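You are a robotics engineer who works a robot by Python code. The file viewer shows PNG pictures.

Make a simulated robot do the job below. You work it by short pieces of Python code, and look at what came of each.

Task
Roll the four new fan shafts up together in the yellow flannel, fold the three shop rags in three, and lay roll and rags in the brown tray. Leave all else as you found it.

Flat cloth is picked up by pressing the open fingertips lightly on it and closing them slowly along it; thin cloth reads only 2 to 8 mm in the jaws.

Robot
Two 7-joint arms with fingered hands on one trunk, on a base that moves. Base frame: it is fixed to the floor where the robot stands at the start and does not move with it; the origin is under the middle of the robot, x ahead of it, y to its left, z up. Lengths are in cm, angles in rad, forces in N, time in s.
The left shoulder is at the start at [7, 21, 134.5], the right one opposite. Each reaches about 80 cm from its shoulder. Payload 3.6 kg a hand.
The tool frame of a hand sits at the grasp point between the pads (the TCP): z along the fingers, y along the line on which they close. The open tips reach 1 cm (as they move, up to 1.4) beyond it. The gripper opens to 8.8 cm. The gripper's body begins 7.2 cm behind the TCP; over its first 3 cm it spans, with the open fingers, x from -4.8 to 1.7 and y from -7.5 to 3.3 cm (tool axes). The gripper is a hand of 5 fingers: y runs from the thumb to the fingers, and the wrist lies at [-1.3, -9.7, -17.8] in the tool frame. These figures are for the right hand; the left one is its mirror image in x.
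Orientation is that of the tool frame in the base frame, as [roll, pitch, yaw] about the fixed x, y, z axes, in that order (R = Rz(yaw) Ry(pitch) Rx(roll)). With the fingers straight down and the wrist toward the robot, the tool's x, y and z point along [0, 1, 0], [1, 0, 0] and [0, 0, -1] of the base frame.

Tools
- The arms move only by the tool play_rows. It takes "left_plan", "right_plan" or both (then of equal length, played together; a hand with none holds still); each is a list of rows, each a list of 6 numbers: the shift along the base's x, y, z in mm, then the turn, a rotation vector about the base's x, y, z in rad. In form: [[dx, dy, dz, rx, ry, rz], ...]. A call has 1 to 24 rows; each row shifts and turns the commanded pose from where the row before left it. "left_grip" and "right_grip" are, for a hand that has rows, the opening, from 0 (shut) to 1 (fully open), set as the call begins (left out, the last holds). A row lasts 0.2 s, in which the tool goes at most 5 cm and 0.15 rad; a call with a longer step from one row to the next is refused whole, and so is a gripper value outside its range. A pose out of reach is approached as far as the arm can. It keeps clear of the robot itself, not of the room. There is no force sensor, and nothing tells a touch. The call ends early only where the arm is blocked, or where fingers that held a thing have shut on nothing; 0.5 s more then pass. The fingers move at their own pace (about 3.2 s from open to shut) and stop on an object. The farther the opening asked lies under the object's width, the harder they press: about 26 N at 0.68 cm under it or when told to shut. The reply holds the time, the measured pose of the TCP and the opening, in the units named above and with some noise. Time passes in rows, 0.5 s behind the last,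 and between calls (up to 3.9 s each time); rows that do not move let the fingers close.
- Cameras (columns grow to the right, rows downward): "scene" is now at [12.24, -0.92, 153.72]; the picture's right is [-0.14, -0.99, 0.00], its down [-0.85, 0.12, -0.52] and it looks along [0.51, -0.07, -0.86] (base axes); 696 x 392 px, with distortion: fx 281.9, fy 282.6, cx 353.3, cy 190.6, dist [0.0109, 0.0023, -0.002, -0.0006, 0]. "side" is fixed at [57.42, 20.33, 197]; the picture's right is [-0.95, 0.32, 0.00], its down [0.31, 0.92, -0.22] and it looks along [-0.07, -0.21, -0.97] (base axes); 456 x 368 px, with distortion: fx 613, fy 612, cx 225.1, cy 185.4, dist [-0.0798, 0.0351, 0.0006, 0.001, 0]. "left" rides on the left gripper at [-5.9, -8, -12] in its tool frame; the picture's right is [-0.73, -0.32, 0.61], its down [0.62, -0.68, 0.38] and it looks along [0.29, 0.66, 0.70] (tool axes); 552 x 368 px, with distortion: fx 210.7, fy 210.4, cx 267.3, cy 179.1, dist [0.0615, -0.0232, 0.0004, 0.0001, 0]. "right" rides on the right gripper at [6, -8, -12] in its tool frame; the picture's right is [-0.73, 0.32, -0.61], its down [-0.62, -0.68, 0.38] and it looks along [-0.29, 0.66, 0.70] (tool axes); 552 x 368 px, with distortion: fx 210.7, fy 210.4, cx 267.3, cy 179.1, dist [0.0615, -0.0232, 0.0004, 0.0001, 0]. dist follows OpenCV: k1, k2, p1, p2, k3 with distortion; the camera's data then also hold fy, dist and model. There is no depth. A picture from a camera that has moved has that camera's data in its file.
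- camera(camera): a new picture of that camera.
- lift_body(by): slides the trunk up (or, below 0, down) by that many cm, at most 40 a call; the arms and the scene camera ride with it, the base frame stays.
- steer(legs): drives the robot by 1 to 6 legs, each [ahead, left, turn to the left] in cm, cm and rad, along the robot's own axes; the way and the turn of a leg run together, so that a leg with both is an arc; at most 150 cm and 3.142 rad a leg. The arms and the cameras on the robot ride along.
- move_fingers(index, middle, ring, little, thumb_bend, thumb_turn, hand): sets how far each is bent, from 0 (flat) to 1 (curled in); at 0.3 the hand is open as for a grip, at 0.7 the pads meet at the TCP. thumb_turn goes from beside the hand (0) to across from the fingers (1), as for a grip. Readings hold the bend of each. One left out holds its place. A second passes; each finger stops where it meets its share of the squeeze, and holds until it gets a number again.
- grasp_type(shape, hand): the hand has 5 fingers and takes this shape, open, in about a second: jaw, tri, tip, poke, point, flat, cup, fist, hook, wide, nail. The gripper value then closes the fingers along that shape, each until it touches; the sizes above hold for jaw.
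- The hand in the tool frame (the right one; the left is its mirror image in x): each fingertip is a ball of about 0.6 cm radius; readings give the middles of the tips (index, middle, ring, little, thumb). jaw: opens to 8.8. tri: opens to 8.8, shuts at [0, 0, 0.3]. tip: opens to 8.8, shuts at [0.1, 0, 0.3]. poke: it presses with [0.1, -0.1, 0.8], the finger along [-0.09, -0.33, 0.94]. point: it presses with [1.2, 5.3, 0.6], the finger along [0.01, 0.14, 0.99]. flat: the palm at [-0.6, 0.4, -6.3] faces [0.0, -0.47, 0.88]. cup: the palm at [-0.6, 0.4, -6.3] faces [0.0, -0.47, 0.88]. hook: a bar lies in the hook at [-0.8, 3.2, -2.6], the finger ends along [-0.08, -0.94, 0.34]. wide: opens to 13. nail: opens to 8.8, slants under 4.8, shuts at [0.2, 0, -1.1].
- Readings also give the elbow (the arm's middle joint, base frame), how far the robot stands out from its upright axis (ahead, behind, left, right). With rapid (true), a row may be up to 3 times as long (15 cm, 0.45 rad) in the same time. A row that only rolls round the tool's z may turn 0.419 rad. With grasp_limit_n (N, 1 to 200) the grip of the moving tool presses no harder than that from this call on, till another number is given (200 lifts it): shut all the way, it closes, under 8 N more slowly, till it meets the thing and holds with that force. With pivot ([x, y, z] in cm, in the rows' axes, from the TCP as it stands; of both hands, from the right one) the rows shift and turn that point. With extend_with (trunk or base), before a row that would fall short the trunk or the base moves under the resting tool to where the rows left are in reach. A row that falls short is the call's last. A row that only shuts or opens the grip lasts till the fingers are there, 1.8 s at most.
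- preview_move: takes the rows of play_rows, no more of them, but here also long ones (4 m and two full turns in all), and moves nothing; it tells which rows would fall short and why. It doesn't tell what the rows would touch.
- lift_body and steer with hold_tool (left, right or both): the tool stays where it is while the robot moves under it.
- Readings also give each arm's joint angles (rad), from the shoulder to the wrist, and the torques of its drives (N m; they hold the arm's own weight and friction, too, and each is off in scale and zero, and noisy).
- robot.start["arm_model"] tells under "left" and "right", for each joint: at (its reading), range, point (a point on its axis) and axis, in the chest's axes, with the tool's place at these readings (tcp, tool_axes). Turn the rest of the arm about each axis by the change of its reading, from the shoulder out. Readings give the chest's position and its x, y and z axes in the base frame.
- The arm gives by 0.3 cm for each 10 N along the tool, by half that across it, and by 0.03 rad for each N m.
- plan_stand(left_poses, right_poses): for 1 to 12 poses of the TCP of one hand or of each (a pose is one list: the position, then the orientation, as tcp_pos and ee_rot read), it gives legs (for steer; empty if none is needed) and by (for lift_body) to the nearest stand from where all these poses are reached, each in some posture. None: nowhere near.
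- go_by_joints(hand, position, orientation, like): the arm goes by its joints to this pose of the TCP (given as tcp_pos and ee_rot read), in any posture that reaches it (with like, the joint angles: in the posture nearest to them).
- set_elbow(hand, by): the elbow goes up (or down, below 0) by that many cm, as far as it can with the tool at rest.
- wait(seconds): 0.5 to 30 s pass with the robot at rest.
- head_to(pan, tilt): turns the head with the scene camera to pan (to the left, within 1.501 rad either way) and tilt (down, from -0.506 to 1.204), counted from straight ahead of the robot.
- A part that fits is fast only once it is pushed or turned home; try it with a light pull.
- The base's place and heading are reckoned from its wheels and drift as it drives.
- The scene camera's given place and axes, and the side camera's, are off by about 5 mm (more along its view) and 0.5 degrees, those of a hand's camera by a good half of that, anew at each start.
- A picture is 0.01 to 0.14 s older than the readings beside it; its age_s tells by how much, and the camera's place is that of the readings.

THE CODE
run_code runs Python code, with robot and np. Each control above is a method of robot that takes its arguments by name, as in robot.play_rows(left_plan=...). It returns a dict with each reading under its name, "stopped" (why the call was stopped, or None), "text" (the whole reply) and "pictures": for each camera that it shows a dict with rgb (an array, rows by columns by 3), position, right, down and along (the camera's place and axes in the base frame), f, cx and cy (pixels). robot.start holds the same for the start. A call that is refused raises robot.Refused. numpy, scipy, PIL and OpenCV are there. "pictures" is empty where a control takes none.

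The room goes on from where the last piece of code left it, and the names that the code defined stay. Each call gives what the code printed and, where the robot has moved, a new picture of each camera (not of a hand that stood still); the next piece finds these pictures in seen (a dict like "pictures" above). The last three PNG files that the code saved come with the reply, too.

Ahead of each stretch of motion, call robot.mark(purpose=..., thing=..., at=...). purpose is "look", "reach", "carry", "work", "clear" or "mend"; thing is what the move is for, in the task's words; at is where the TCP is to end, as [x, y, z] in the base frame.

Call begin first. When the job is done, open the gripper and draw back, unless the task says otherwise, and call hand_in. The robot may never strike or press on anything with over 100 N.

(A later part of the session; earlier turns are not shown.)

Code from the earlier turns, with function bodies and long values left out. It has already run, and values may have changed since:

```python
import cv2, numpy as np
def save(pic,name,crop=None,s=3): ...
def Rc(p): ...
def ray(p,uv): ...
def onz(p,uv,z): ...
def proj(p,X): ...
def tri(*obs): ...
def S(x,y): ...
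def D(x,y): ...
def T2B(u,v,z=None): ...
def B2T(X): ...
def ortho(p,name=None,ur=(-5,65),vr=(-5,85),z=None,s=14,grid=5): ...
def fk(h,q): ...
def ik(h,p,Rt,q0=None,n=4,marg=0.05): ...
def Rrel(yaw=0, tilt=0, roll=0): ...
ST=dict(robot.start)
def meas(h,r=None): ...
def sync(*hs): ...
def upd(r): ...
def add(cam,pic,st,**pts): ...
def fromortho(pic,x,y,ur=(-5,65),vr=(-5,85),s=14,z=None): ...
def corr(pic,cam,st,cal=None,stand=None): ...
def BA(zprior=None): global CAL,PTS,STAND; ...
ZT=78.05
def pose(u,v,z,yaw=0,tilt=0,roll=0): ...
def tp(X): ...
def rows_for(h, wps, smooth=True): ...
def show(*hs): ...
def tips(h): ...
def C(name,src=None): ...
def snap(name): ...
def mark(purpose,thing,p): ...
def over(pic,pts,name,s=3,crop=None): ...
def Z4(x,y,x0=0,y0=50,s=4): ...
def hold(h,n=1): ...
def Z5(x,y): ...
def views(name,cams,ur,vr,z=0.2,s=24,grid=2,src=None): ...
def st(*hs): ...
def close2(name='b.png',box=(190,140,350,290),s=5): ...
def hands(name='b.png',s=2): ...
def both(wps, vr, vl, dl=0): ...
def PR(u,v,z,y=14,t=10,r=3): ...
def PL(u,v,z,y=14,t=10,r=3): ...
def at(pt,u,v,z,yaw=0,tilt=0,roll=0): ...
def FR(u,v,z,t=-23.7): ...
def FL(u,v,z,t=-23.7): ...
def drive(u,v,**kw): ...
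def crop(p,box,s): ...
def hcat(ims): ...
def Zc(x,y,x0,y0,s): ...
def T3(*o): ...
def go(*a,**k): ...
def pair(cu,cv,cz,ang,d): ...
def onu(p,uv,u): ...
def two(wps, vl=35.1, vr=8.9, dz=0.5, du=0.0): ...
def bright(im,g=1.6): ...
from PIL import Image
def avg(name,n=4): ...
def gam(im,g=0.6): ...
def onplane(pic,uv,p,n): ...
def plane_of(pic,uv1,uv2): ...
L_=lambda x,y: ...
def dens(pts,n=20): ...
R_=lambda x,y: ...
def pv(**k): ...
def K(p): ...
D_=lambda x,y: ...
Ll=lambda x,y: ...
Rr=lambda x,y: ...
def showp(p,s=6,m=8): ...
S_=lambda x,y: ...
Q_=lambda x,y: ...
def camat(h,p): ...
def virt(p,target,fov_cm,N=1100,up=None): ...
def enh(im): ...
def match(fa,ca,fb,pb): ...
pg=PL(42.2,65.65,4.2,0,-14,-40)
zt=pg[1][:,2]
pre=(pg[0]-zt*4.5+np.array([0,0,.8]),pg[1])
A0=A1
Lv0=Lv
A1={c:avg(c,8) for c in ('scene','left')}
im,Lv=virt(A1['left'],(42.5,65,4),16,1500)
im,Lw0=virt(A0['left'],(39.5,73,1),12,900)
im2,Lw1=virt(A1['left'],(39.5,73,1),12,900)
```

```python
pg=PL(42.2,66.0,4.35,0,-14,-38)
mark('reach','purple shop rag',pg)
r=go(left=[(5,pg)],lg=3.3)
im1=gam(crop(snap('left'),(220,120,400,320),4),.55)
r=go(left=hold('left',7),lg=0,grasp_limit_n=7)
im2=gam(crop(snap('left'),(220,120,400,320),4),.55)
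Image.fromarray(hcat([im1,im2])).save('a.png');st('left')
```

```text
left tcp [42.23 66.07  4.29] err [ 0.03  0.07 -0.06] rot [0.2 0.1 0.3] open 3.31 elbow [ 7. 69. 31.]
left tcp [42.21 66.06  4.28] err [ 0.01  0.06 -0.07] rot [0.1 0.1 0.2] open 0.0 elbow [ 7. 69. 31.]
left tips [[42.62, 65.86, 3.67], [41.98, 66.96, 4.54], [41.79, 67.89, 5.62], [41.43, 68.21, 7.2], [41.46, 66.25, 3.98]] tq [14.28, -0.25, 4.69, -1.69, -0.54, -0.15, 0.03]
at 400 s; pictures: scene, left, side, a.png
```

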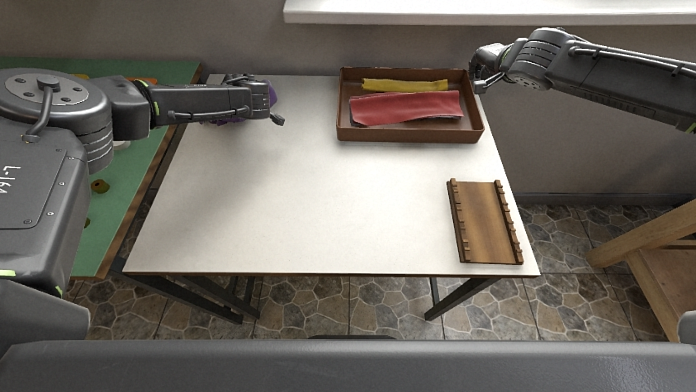

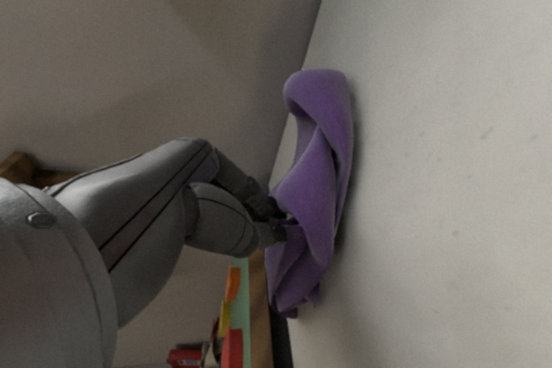

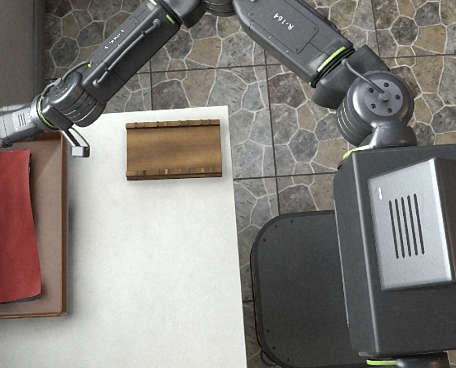

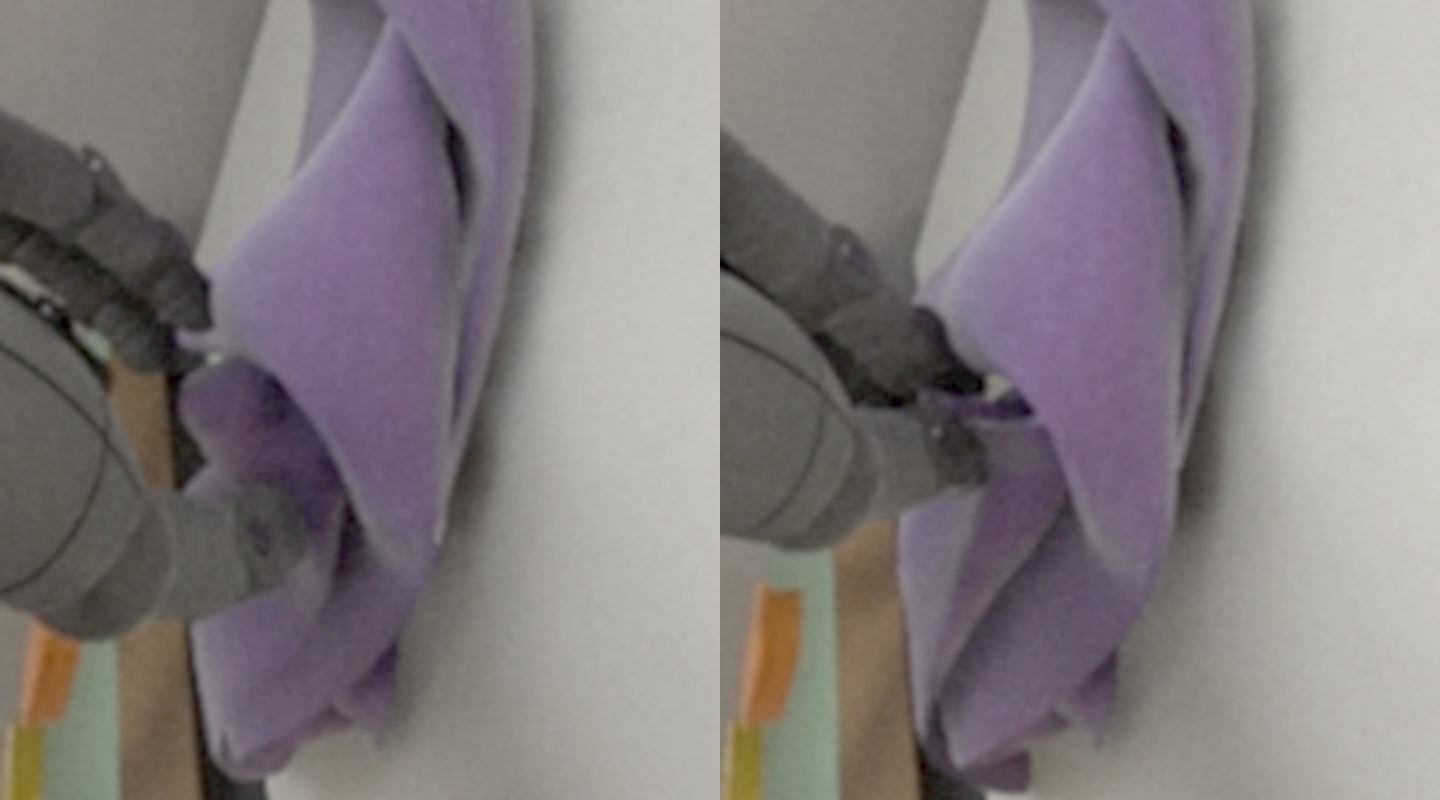

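```python
pl=PL(28,44,45,20,-46,0)
Lw=[(5,PL(40.5,65,14,2,-18,-30)),(7,PL(34,57,32,10,-32,-14)),(8,pl)]
Rw=[(5,PR(35,9,17,8,-12,4)),(15,PR(25,16,22,0,0,85))]
print(pv(left=Lw,right=Rw));assert 'every row' in pv(left=Lw,right=Rw)[0]
mark('work','purple shop rag',pl)
r=go(left=Lw,right=Rw,rg=4.4)
print(ST['right_joint angles'],ST['left_joint angles'])
```

```text
['every row is in reach']
left tcp [28.   43.99 44.94] err [ 0.   -0.01 -0.06] rot [ 0.3  0.  -0. ] open 0.0 elbow [-1. 78. 45.]
right tcp [24.89 16.11 21.97] err [-0.11  0.11 -0.03] rot [-0.3  0.2  0. ] open 4.32 elbow [-12. -13.  26.]
[0.696, 1.236, -0.895, 1.824, 2.882, -0.414, -0.122] [2.072, 0.864, -1.593, 2.093, 0.724, -0.946, 1.297]
at 405 s; pictures: scene, right, left, side
```

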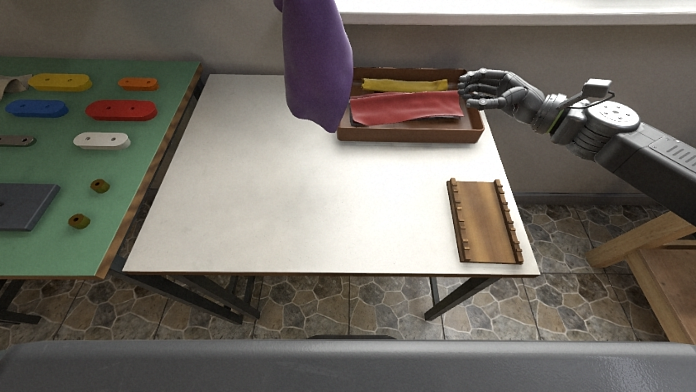

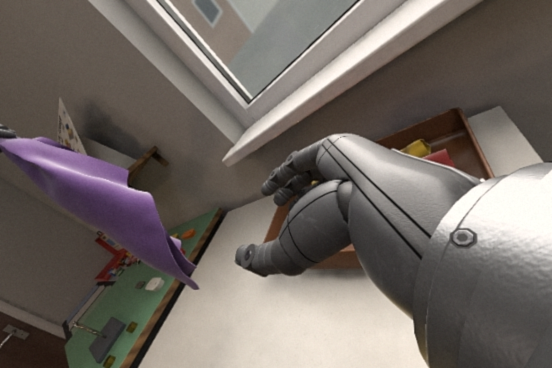

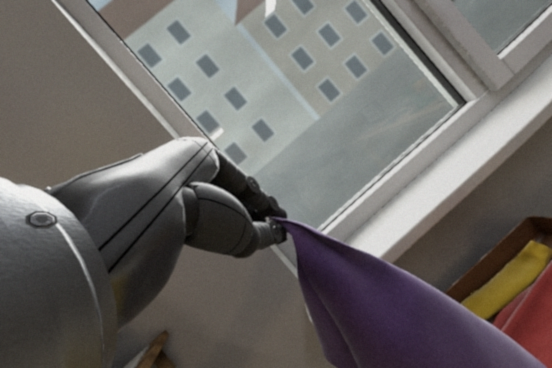

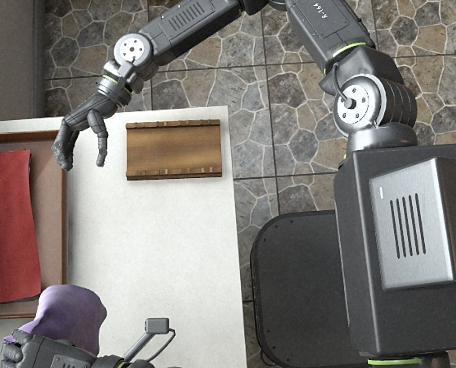

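```python
A1={c:avg(c,3) for c in ('scene','side','left','right')}
Image.fromarray(gam(crop(A1['right'],(0,90,270,310),5),.6)).save('a.png')
Image.fromarray(hcat([gam(crop(A1['scene'],(255,0,375,130),7)),gam(crop(A1['side'],(0,260,130,368),6))])).save('b.png')
Image.fromarray(gam(crop(A1['left'],(260,190,530,368),5),.5)).save('c.png')
```

```text
at 408 s; pictures: a.png, b.png, c.png
```

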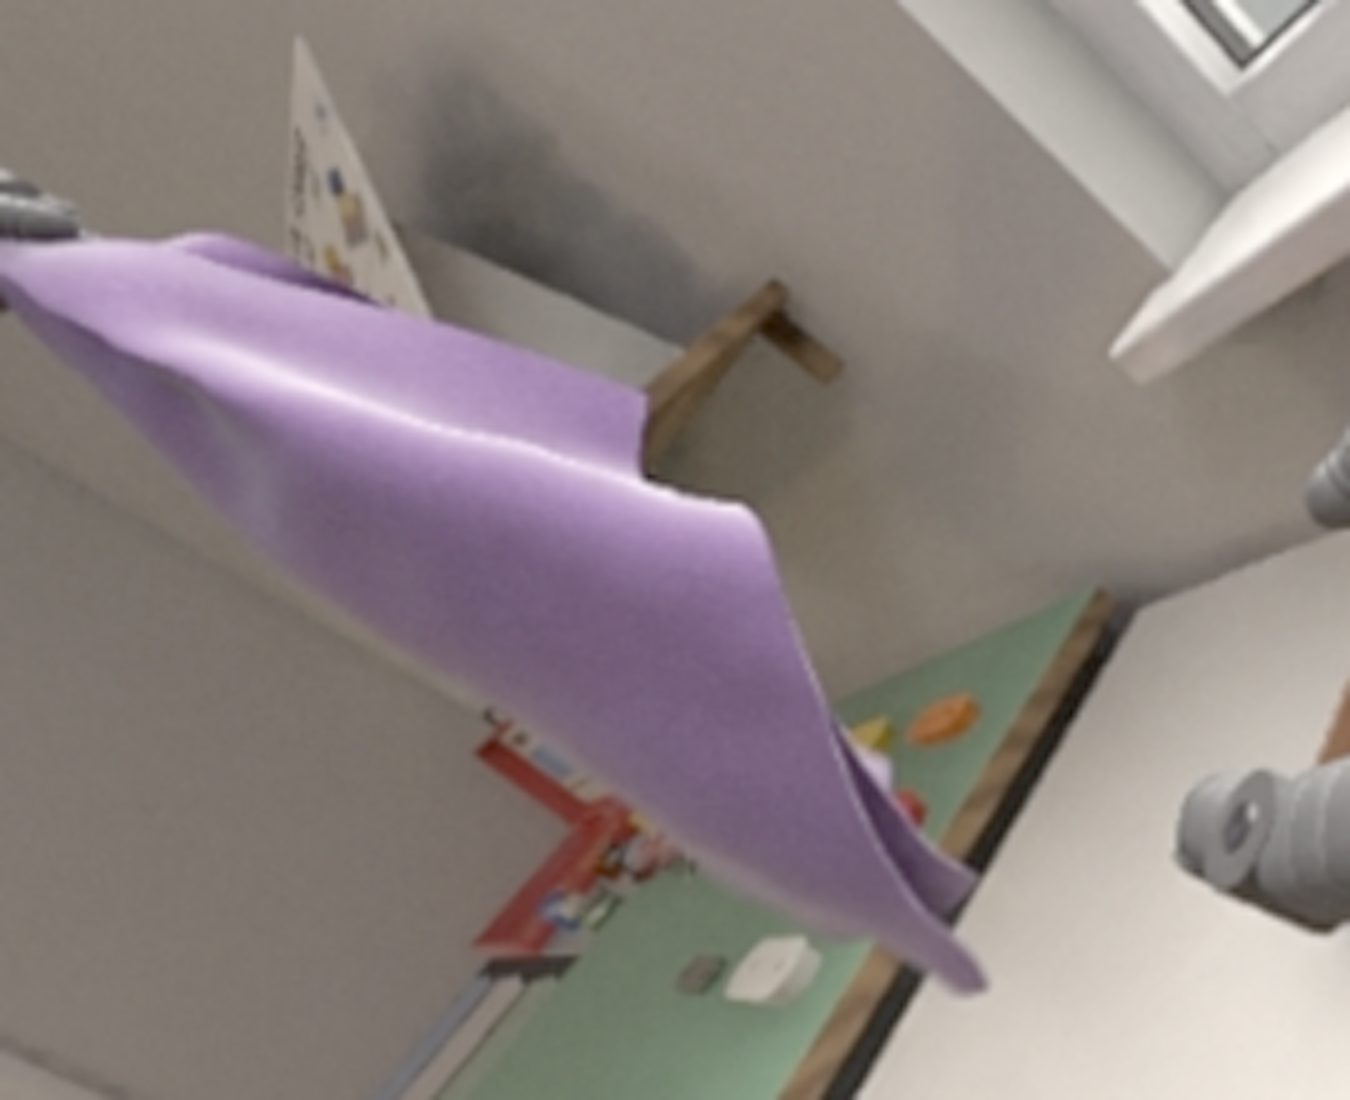

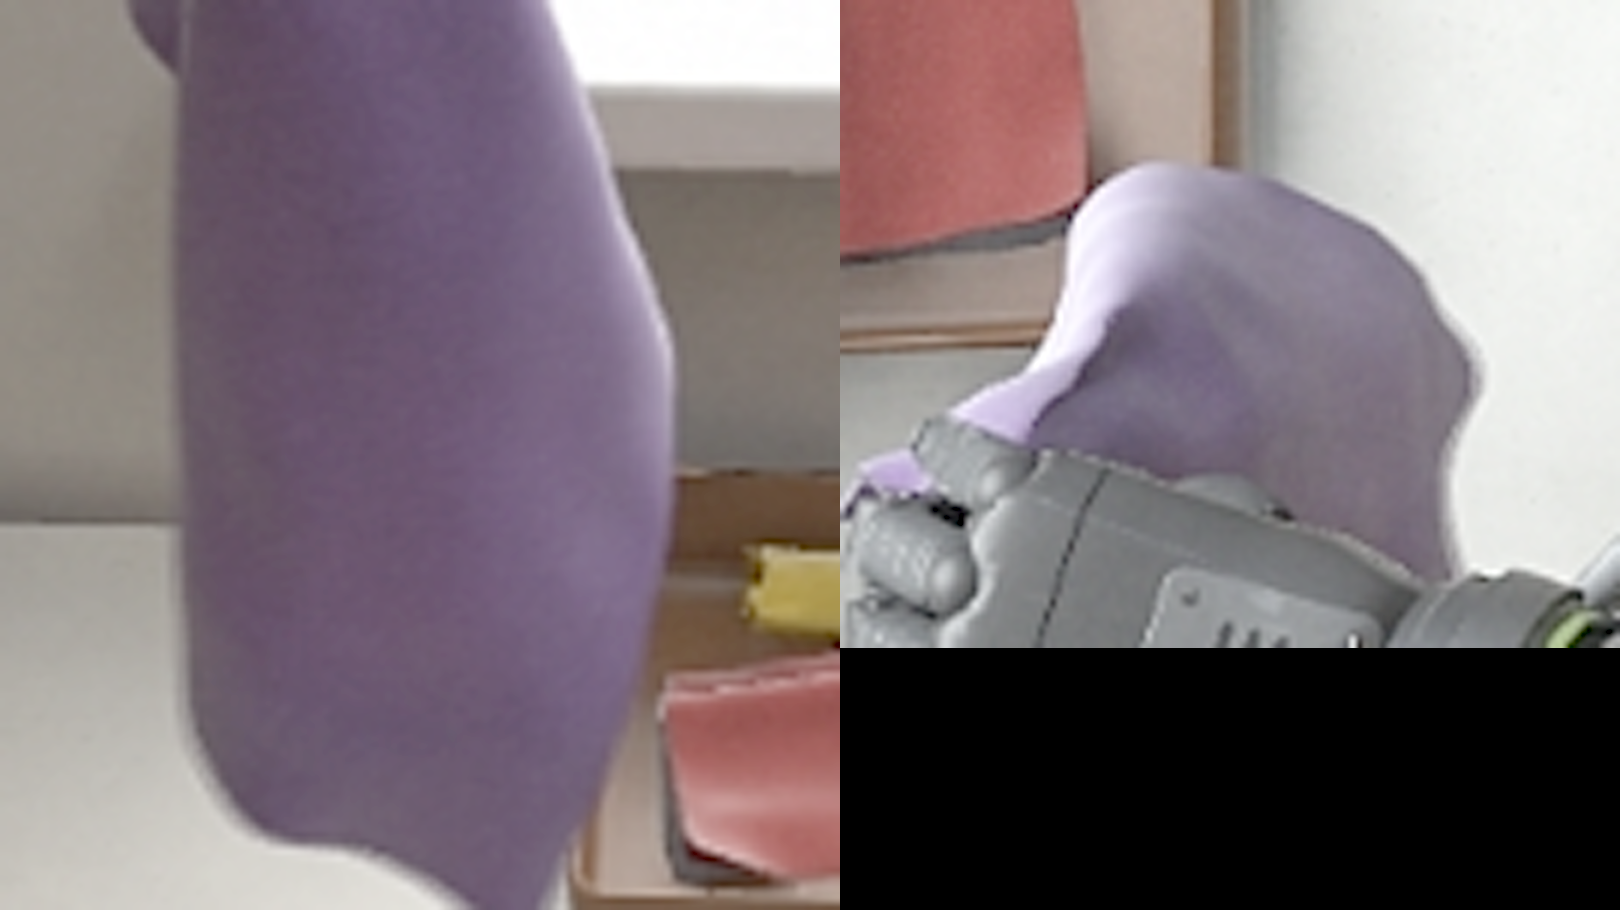

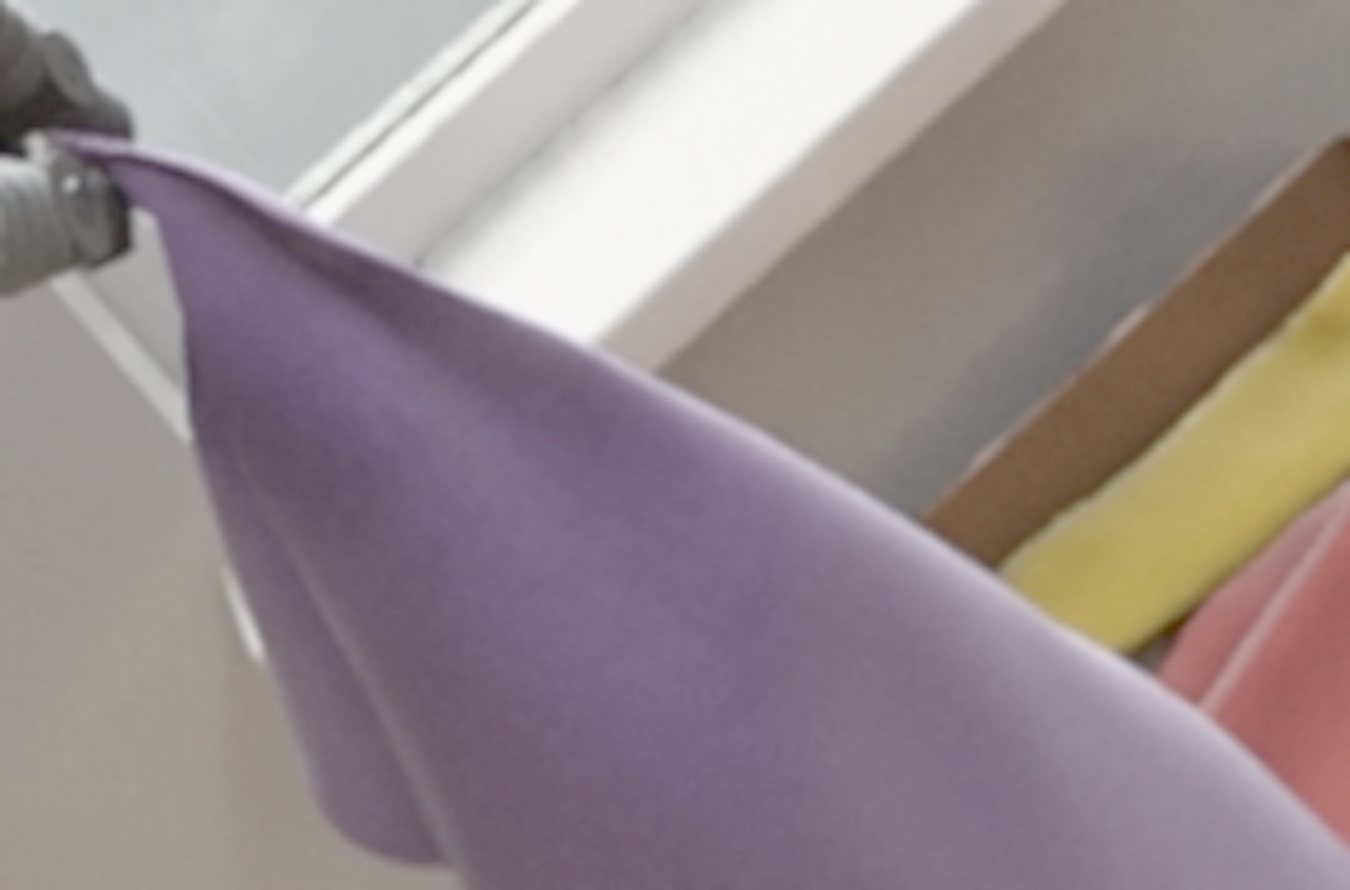

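```python
A1={c:avg(c,4) for c in ('scene','side','left','right')}
im,Rv=virt(A1['right'],(28,43,28),48,1500);im=enh(im)
Image.fromarray(gam(crop(A1['right'],(100,160,220,305),7),.7)).save('a.png')
Image.fromarray(gam(crop(A1['scene'],(270,0,370,145),7),.6)).save('b.png')
R_=lambda x,y:(A1['right'],Zc(x,y,0,90,5))
g=np.array([28,44,44.9])
for nm,q in [('upper',(648,400)),('fold',(752,512)),('low2',(975,880)),('low',(987,990)),('l3',(890,770))]:
    o,d=ray(*R_(*q));d=d/np.linalg.norm(d);print(nm)
    for t in range(30,52,3):
        X=o+d*t;print('  ',t,tp(X),proj(A1['scene'],X)[0].round(),proj(A1['side'],X)[0].round(),np.linalg.norm(tp(X)-g).round(1))
```

```text
upper
   30 [28.96 32.13 31.86] [378.  19.] [ 42. 253.] 17.7
   33 [30.17 34.86 32.13] [360.  13.] [ 33. 273.] 15.9
   36 [31.38 37.6  32.39] [342.   6.] [ 24. 292.] 14.5
   39 [32.58 40.33 32.66] [324.   1.] [ 15. 313.] 13.6
   42 [33.79 43.06 32.92] [307.  -5.] [  6. 333.] 13.3
   45 [35.   45.8  33.19] [290. -11.] [ -3. 354.] 13.8
   48 [36.21 48.53 33.46] [273. -17.] [-12. 375.] 14.8
   51 [37.41 51.26 33.72] [257. -23.] [-22. 397.] 16.3
fold
   30 [28.38 32.5  28.52] [374.  43.] [ 52. 258.] 20.0
   33 [29.53 35.27 28.45] [357.  39.] [ 45. 277.] 18.7
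   36 [30.68 38.04 28.39] [340.  35.] [ 38. 297.] 17.8
   39 [31.83 40.81 28.32] [323.  32.] [ 30. 316.] 17.3
   42 [32.98 43.58 28.25] [307.  28.] [ 23. 336.] 17.4
   45 [34.13 46.35 28.18] [292.  25.] [ 15. 356.] 18.0
   48 [35.28 49.12 28.11] [276.  22.] [  8. 376.] 19.0
   51 [36.42 51.89 28.04] [262.  18.] [  0. 396.] 20.4
low2
   30 [24.02 32.03 18.85] [374. 109.] [ 95. 259.] 28.9
   33 [24.73 34.76 17.82] [359. 111.] [ 92. 277.] 28.8
   36 [25.44 37.48 16.78] [344. 113.] [ 90. 294.] 29.0
   39 [26.16 40.2  15.74] [330. 114.] [ 87. 311.] 29.5
   42 [26.87 42.93 14.71] [317. 115.] [ 85. 328.] 30.2
   45 [27.58 45.65 13.67] [305. 117.] [ 83. 345.] 31.3
   48 [28.3  48.38 12.64] [292. 118.] [ 80. 361.] 32.6
   51 [29.01 51.1  11.6 ] [281. 119.] [ 78. 378.] 34.1
low
   30 [22.13 31.81 17.26] [375. 123.] [108. 258.] 30.8
   33 [22.65 34.51 16.07] [360. 126.] [107. 275.] 30.8
   36 [23.17 37.22 14.87] [346. 129.] [106. 292.] 31.2
   39 [23.7  39.92 13.68] [332. 131.] [104. 309.] 31.8
   42 [24.22 42.62 12.49] [319. 133.] [103. 325.] 32.7
   45 [24.75 45.32 11.29] [307. 135.] [102. 341.] 33.8
   48 [25.27 48.02 10.1 ] [295. 138.] [101. 357.] 35.1
   51 [25.79 50.72  8.9 ] [283. 140.] [100. 373.] 36.7
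l3
   30 [25.24 32.7  22.01] [371.  90.] [ 83. 262.] 25.7
   33 [26.07 35.49 21.29] [355.  90.] [ 79. 280.] 25.2
   36 [26.91 38.28 20.58] [339.  91.] [ 76. 299.] 25.0
   39 [27.75 41.07 19.86] [325.  91.] [ 72. 317.] 25.2
   42 [28.58 43.86 19.14] [310.  91.] [ 68. 335.] 25.8
   45 [29.42 46.65 18.42] [297.  91.] [ 65. 353.] 26.7
   48 [30.25 49.44 17.7 ] [283.  91.] [ 61. 371.] 27.8
   51 [31.09 52.23 16.98] [271.  92.] [ 58. 389.] 29.3
at 409 s; pictures: a.png, b.png
```

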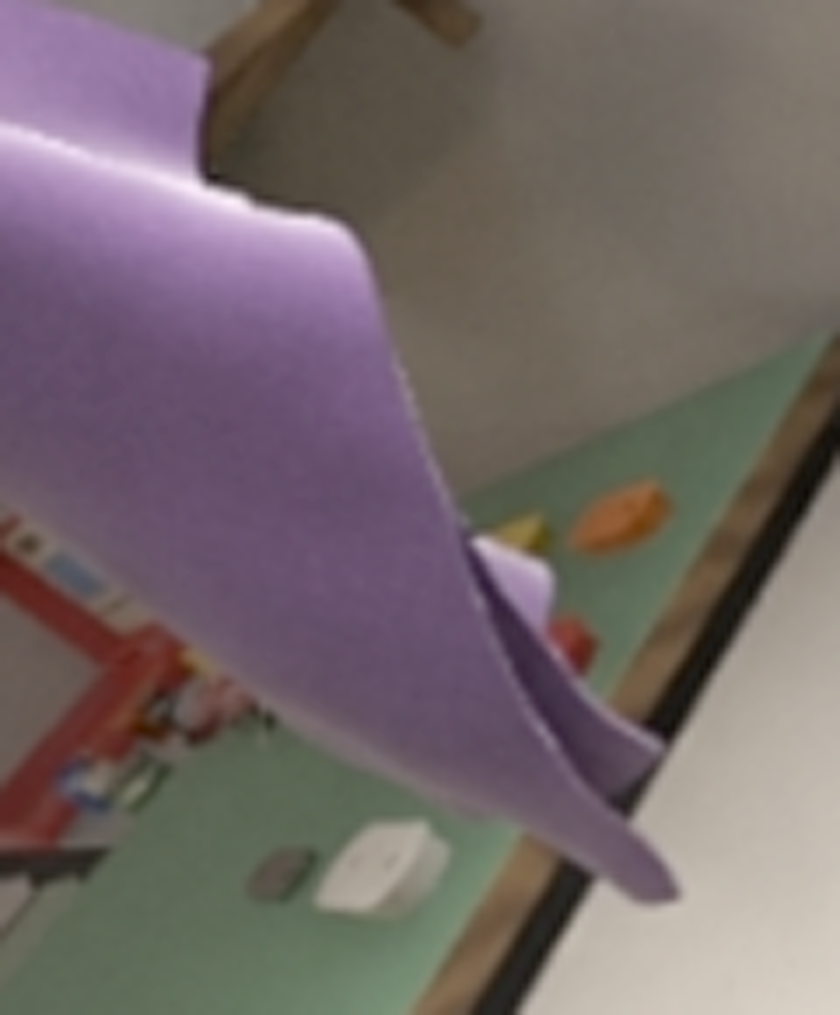

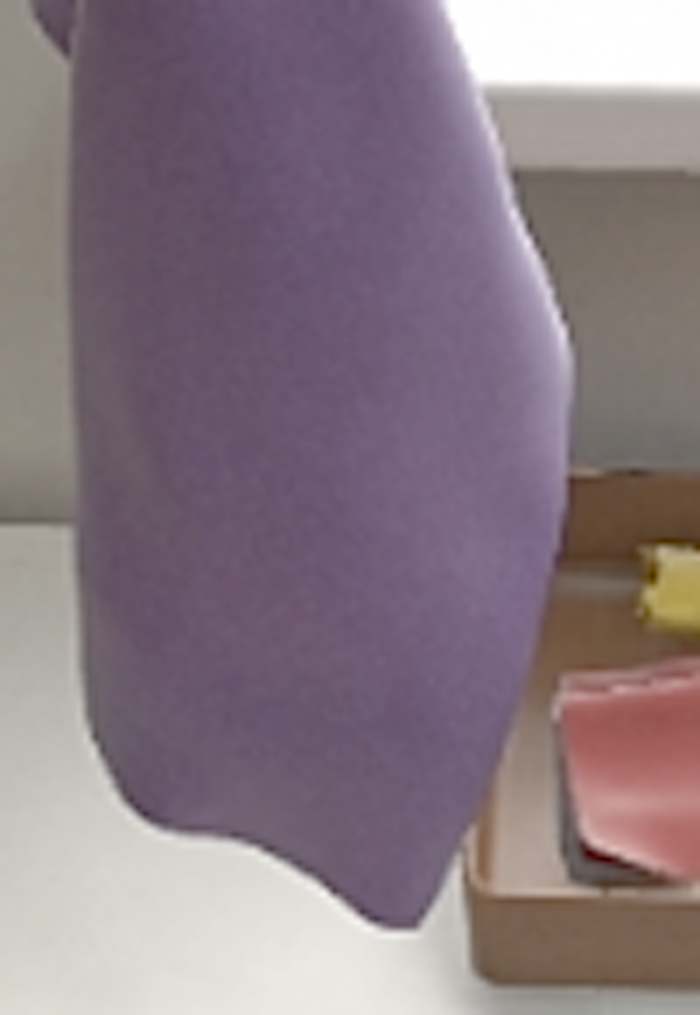

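```python
for yl in (80,95):
  for yr in (0,15):
    pl=PL(28,45,45,yl,-46,0);pr=PR(30.5,32,33.5,yr,0,85)
    print(yl,yr,pv(left=[(13,pl)],right=[(13,pr)]))
```

```text
80 0 ['every row is in reach']
80 15 ['every row is in reach']
95 0 ['every row is in reach']
95 15 ['every row is in reach']
at 409 s; pictures: scene, side
```

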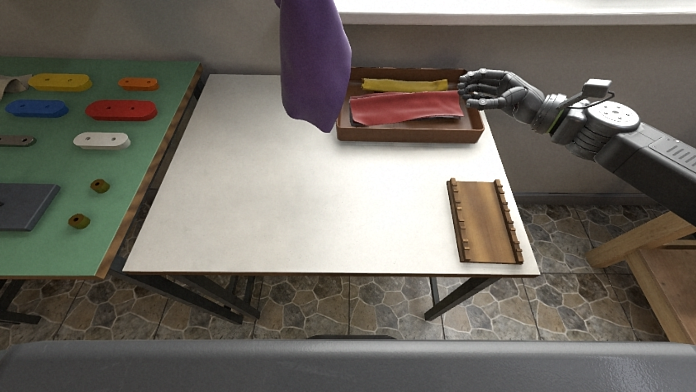

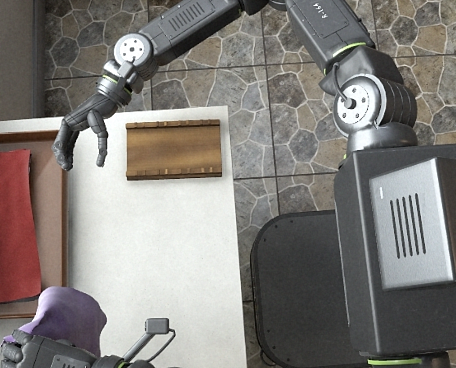

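```python
pl=PL(28,45,42,90,-46,0);pr=PR(30,32.5,30.8,5,0,85)
assert 'every row' in pv(left=[(13,pl)],right=[(13,pr)])[0]
mark('reach','purple shop rag',pr)
r=go(left=[(13,pl)],right=[(13,pr)])
print(ST['right_joint angles'],ST['left_joint angles'])
```

```text
left tcp [28.   45.14 41.94] err [ 0.    0.14 -0.06] rot [-0.1  0.1  0. ] open 0.0 elbow [ 4. 75. 35.]
right tcp [29.9  32.59 30.83] err [-0.1   0.09  0.03] rot [-0.1 -0.  -0.2] open 4.32 elbow [ 1. -7. 30.]
[1.318, 0.864, -1.332, 1.77, 2.145, -0.192, 0.787] [1.518, 0.688, -1.016, 1.244, 2.564, -1.201, -0.998]
at 413 s; pictures: scene, right, left, side
```

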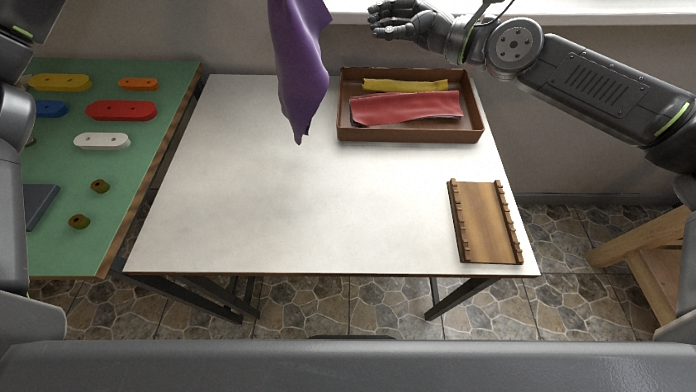

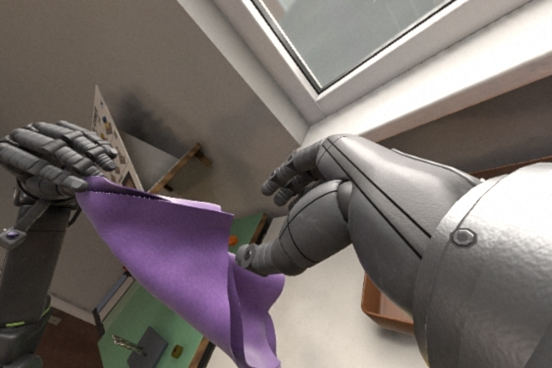

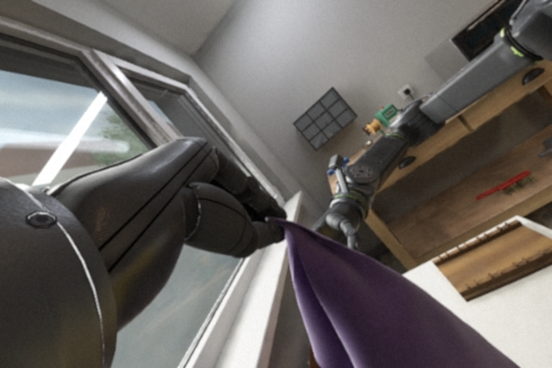

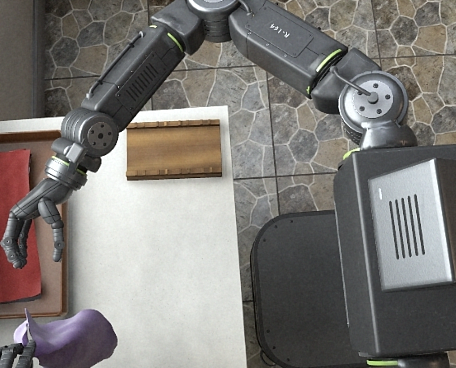

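```python
A1={c:avg(c,3) for c in ('scene','side','left','right')}
Image.fromarray(gam(crop(A1['right'],(50,70,350,340),4),.6)).save('a.png')
Image.fromarray(hcat([gam(crop(A1['scene'],(265,0,385,140),7),.6),gam(crop(A1['side'],(0,250,130,368),6))])).save('b.png')
Image.fromarray(gam(crop(A1['left'],(260,170,552,368),4),.5)).save('c.png')
```

```text
at 413 s; pictures: a.png, b.png, c.png
```

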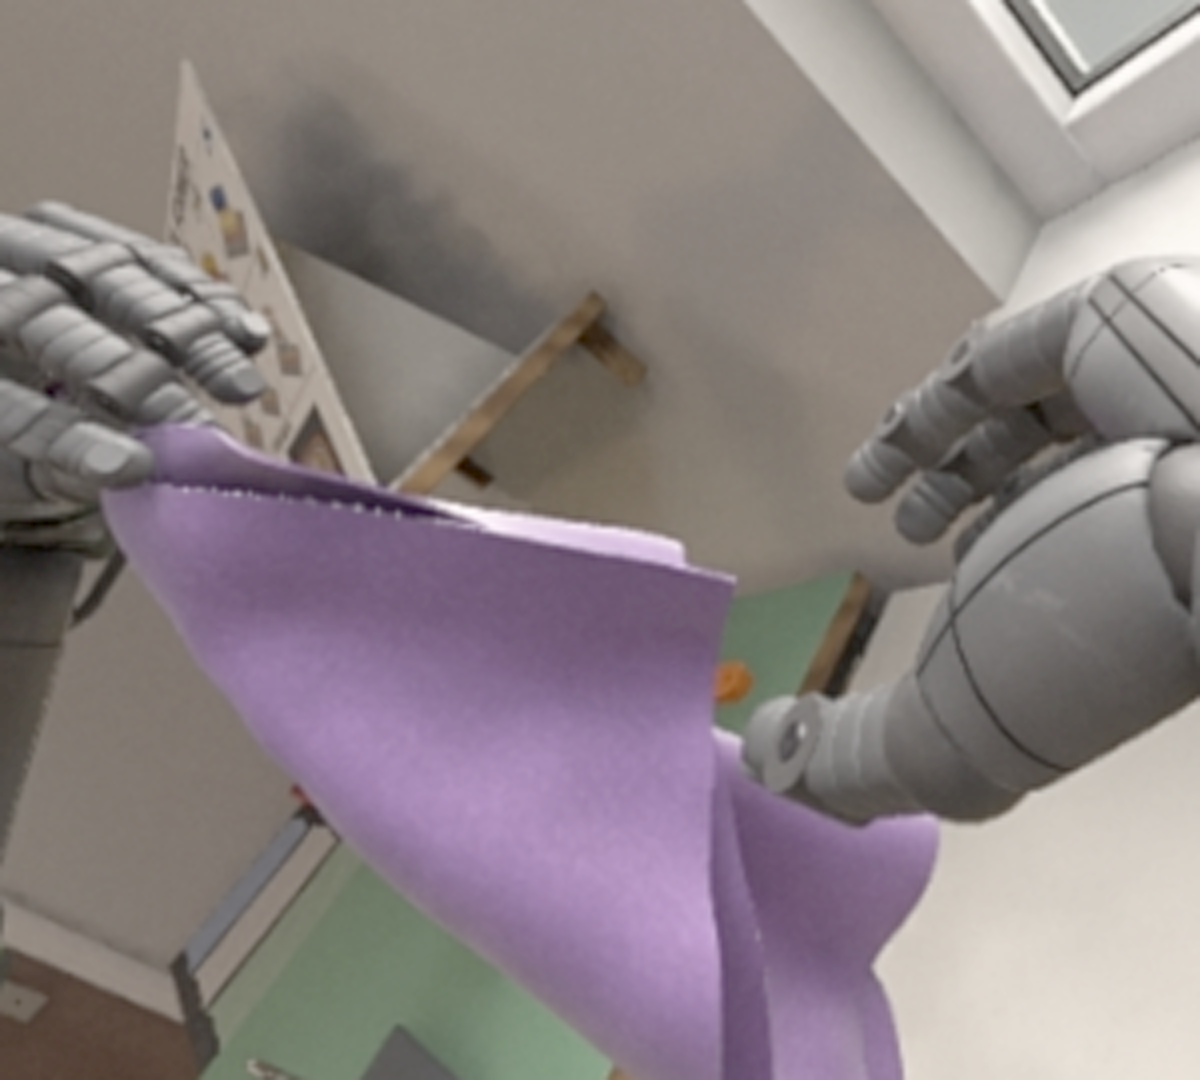

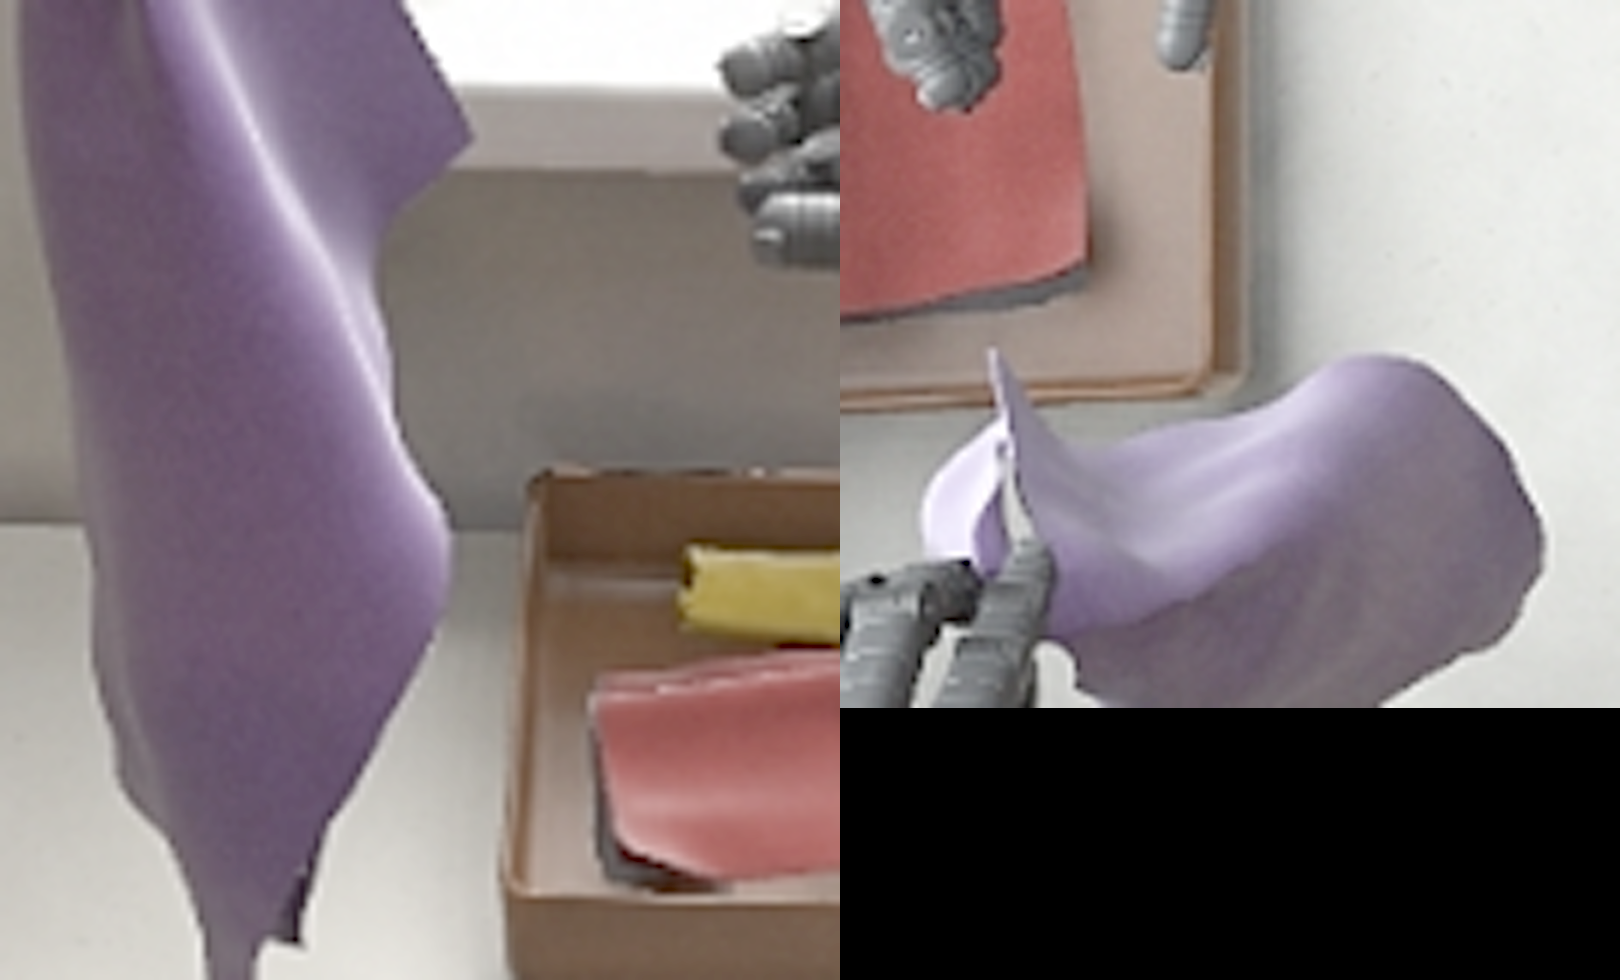

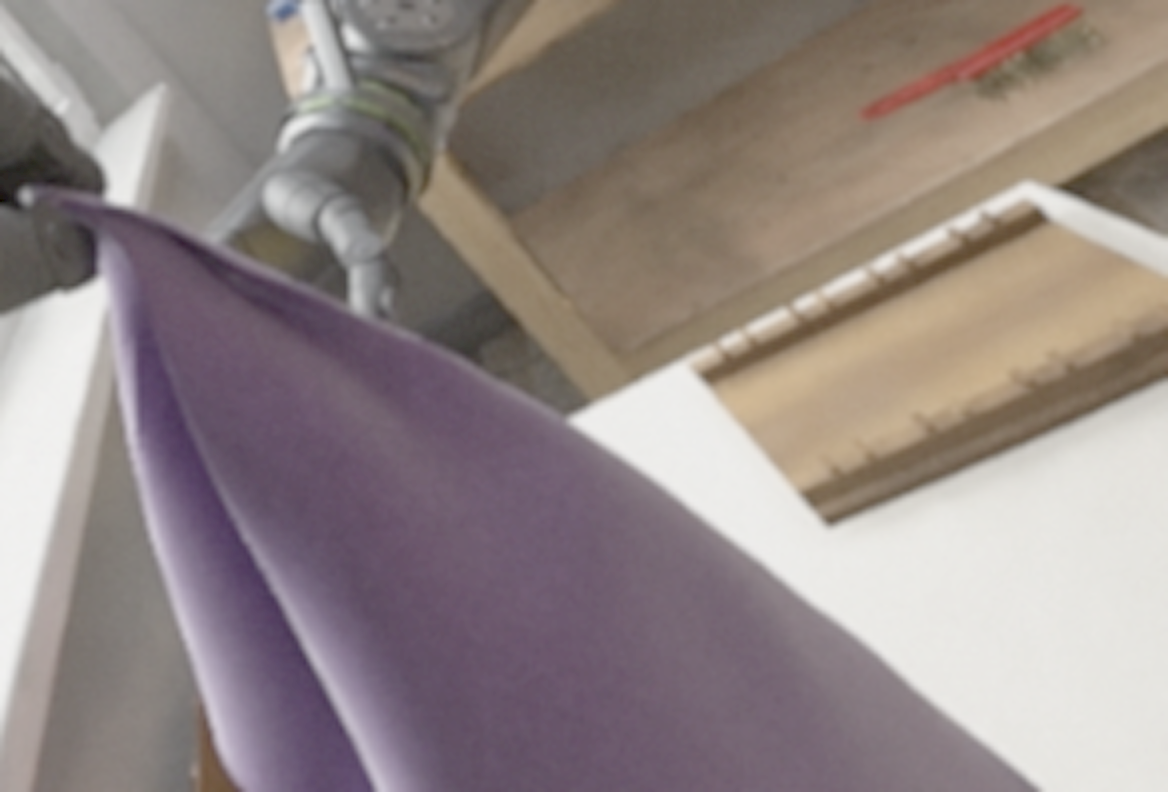

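```python
R_=lambda x,y:(A1['right'],Zc(x,y,50,70,4));S_=lambda x,y:(A1['scene'],Zc(x,y,265,0,7));D_=lambda x,y:(A1['side'],Zc(x-840,y,0,250,6))
c=T3(R_(737,578),S_(474,140),D_(992,347))
match(R_,[(160,487),(480,525),(737,578)],S_,[(402,0),(440,70)])
match(R_,[(737,578),(722,640),(714,730),(712,860)],S_,[(440,168),(392,215),(377,270)])
T3(R_(683,542),D_(985,425));T3(R_(683,542),D_(925,490))
```

```text
[31.96 39.43 30.33] [0.08, 0.19, 0.17]
(402, 0) [593. 548.] [30.74 40.51 33.63] [0.03, 0.03]
(440, 70) [665. 563.] [31.28 39.86 32.07] [0.01, 0.01]
(440, 168) [730. 608.] [31.51 40.03 29.89] [0.01, 0.01]
(392, 215) [721. 647.] [31.   41.18 29.07] [0.01, 0.01]
(377, 270) [717. 694.] [30.07 41.55 28.33] [0.01, 0.01]
[32.21 41.29 31.47] [0.46, 0.46]
[33.39 42.84 31.06] [0.05, 0.05]
at 413 s; pictures: none, as the robot has not moved
```

```python
p1=PR(32.2,36.8,31.4,18,0,75);pr=PR(30.65,40.55,31.0,20,0,72)
Rw=[(5,p1),(4,pr)]
assert 'every row' in pv(right=Rw)[0]
mark('reach','purple shop rag',pr)
r=go(right=Rw,rg=2.6)
im1=gam(crop(snap('right'),(150,130,330,310),4),.6);im3=gam(crop(snap('side'),(0,270,90,368),7))
Image.fromarray(hcat([im1,im3])).save('a.png');st('right')
```

```text
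right tcp [30.56 40.56 31.01] err [-0.09  0.01  0.01] rot [-0.  -0.2 -0.2] open 2.52 elbow [ 6.  1. 31.]
right tips [[32.17, 41.61, 31.34], [32.33, 41.2, 30.09], [32.67, 40.49, 28.79], [33.3, 39.34, 27.9], [28.63, 40.24, 30.85]] tq [13.93, -0.13, 7.28, 1.67, 0.28, 0.63, -0.02]
at 415 s; pictures: scene, right, side, a.png
```

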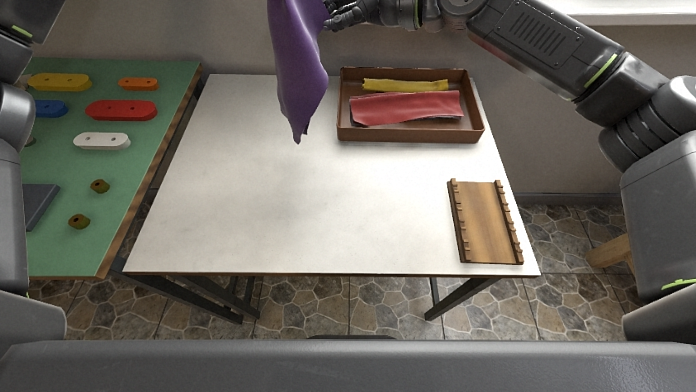

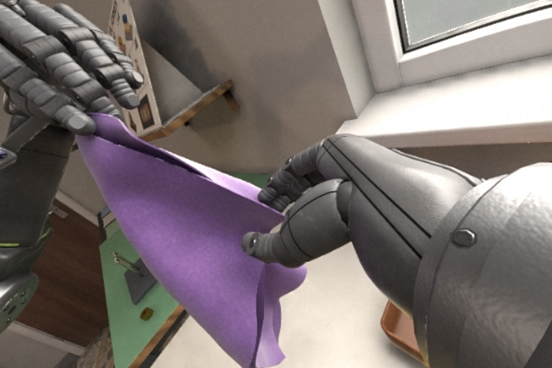

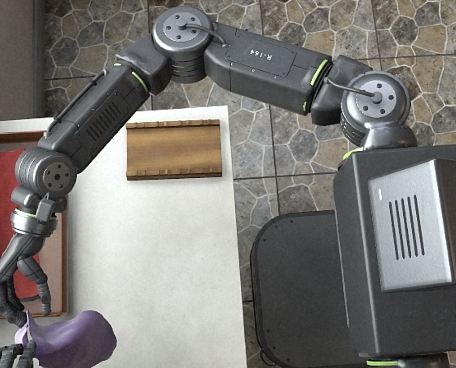

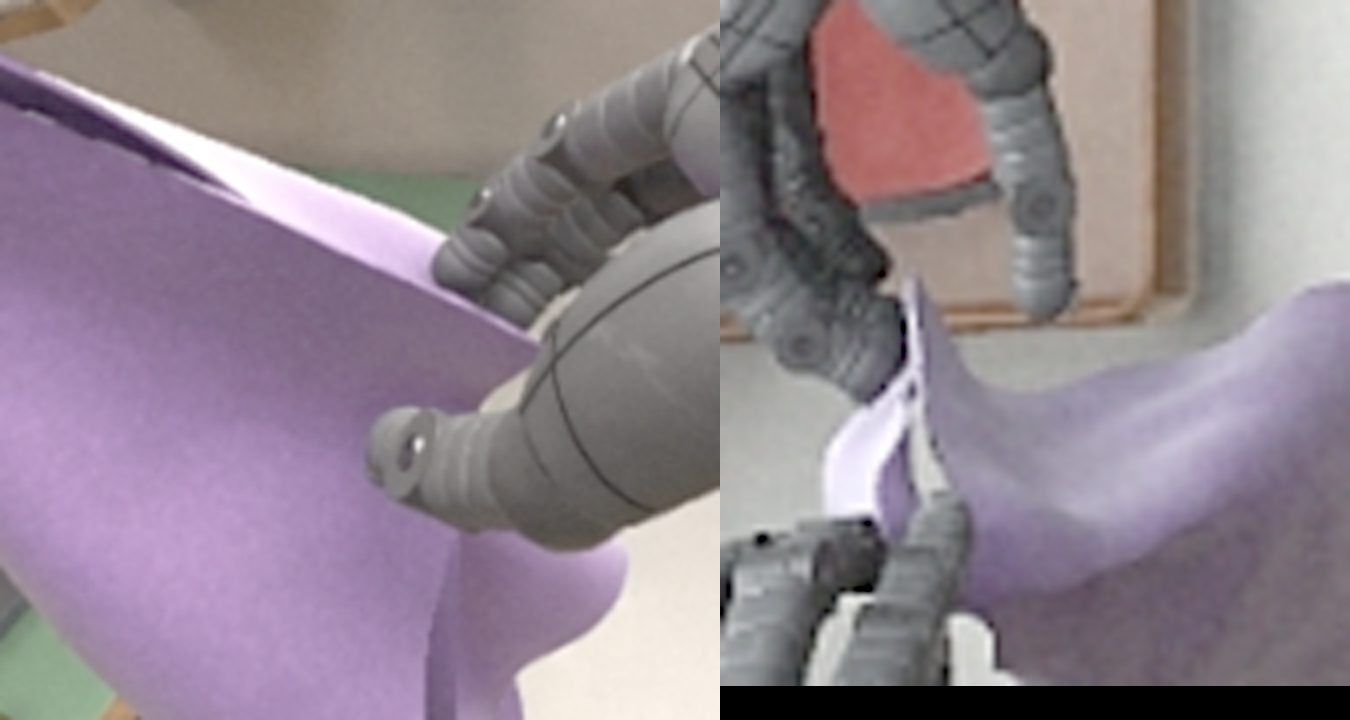

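```python
pr=PR(30.85,40.3,30.95,20,0,72)
r=go(right=[(2,pr),(4,pr)],rg=0,grasp_limit_n=7)
im1=gam(crop(snap('right'),(150,130,330,310),4),.6);im3=gam(crop(snap('side'),(0,270,90,368),7))
Image.fromarray(hcat([im1,im3])).save('a.png');st('right')
```

```text
right tcp [30.71 40.39 30.96] err [-0.14  0.09  0.01] rot [-0.1 -0.1 -0.2] open 0.0 elbow [ 6.  1. 31.]
right tips [[30.98, 41.15, 31.46], [30.84, 40.53, 29.87], [30.88, 39.69, 28.75], [31.4, 38.5, 27.92], [30.02, 40.47, 30.89]] tq [13.82, 0.17, 7.4, 1.43, 0.37, 0.57, -0.01]
at 417 s; pictures: scene, right, side, a.png
```

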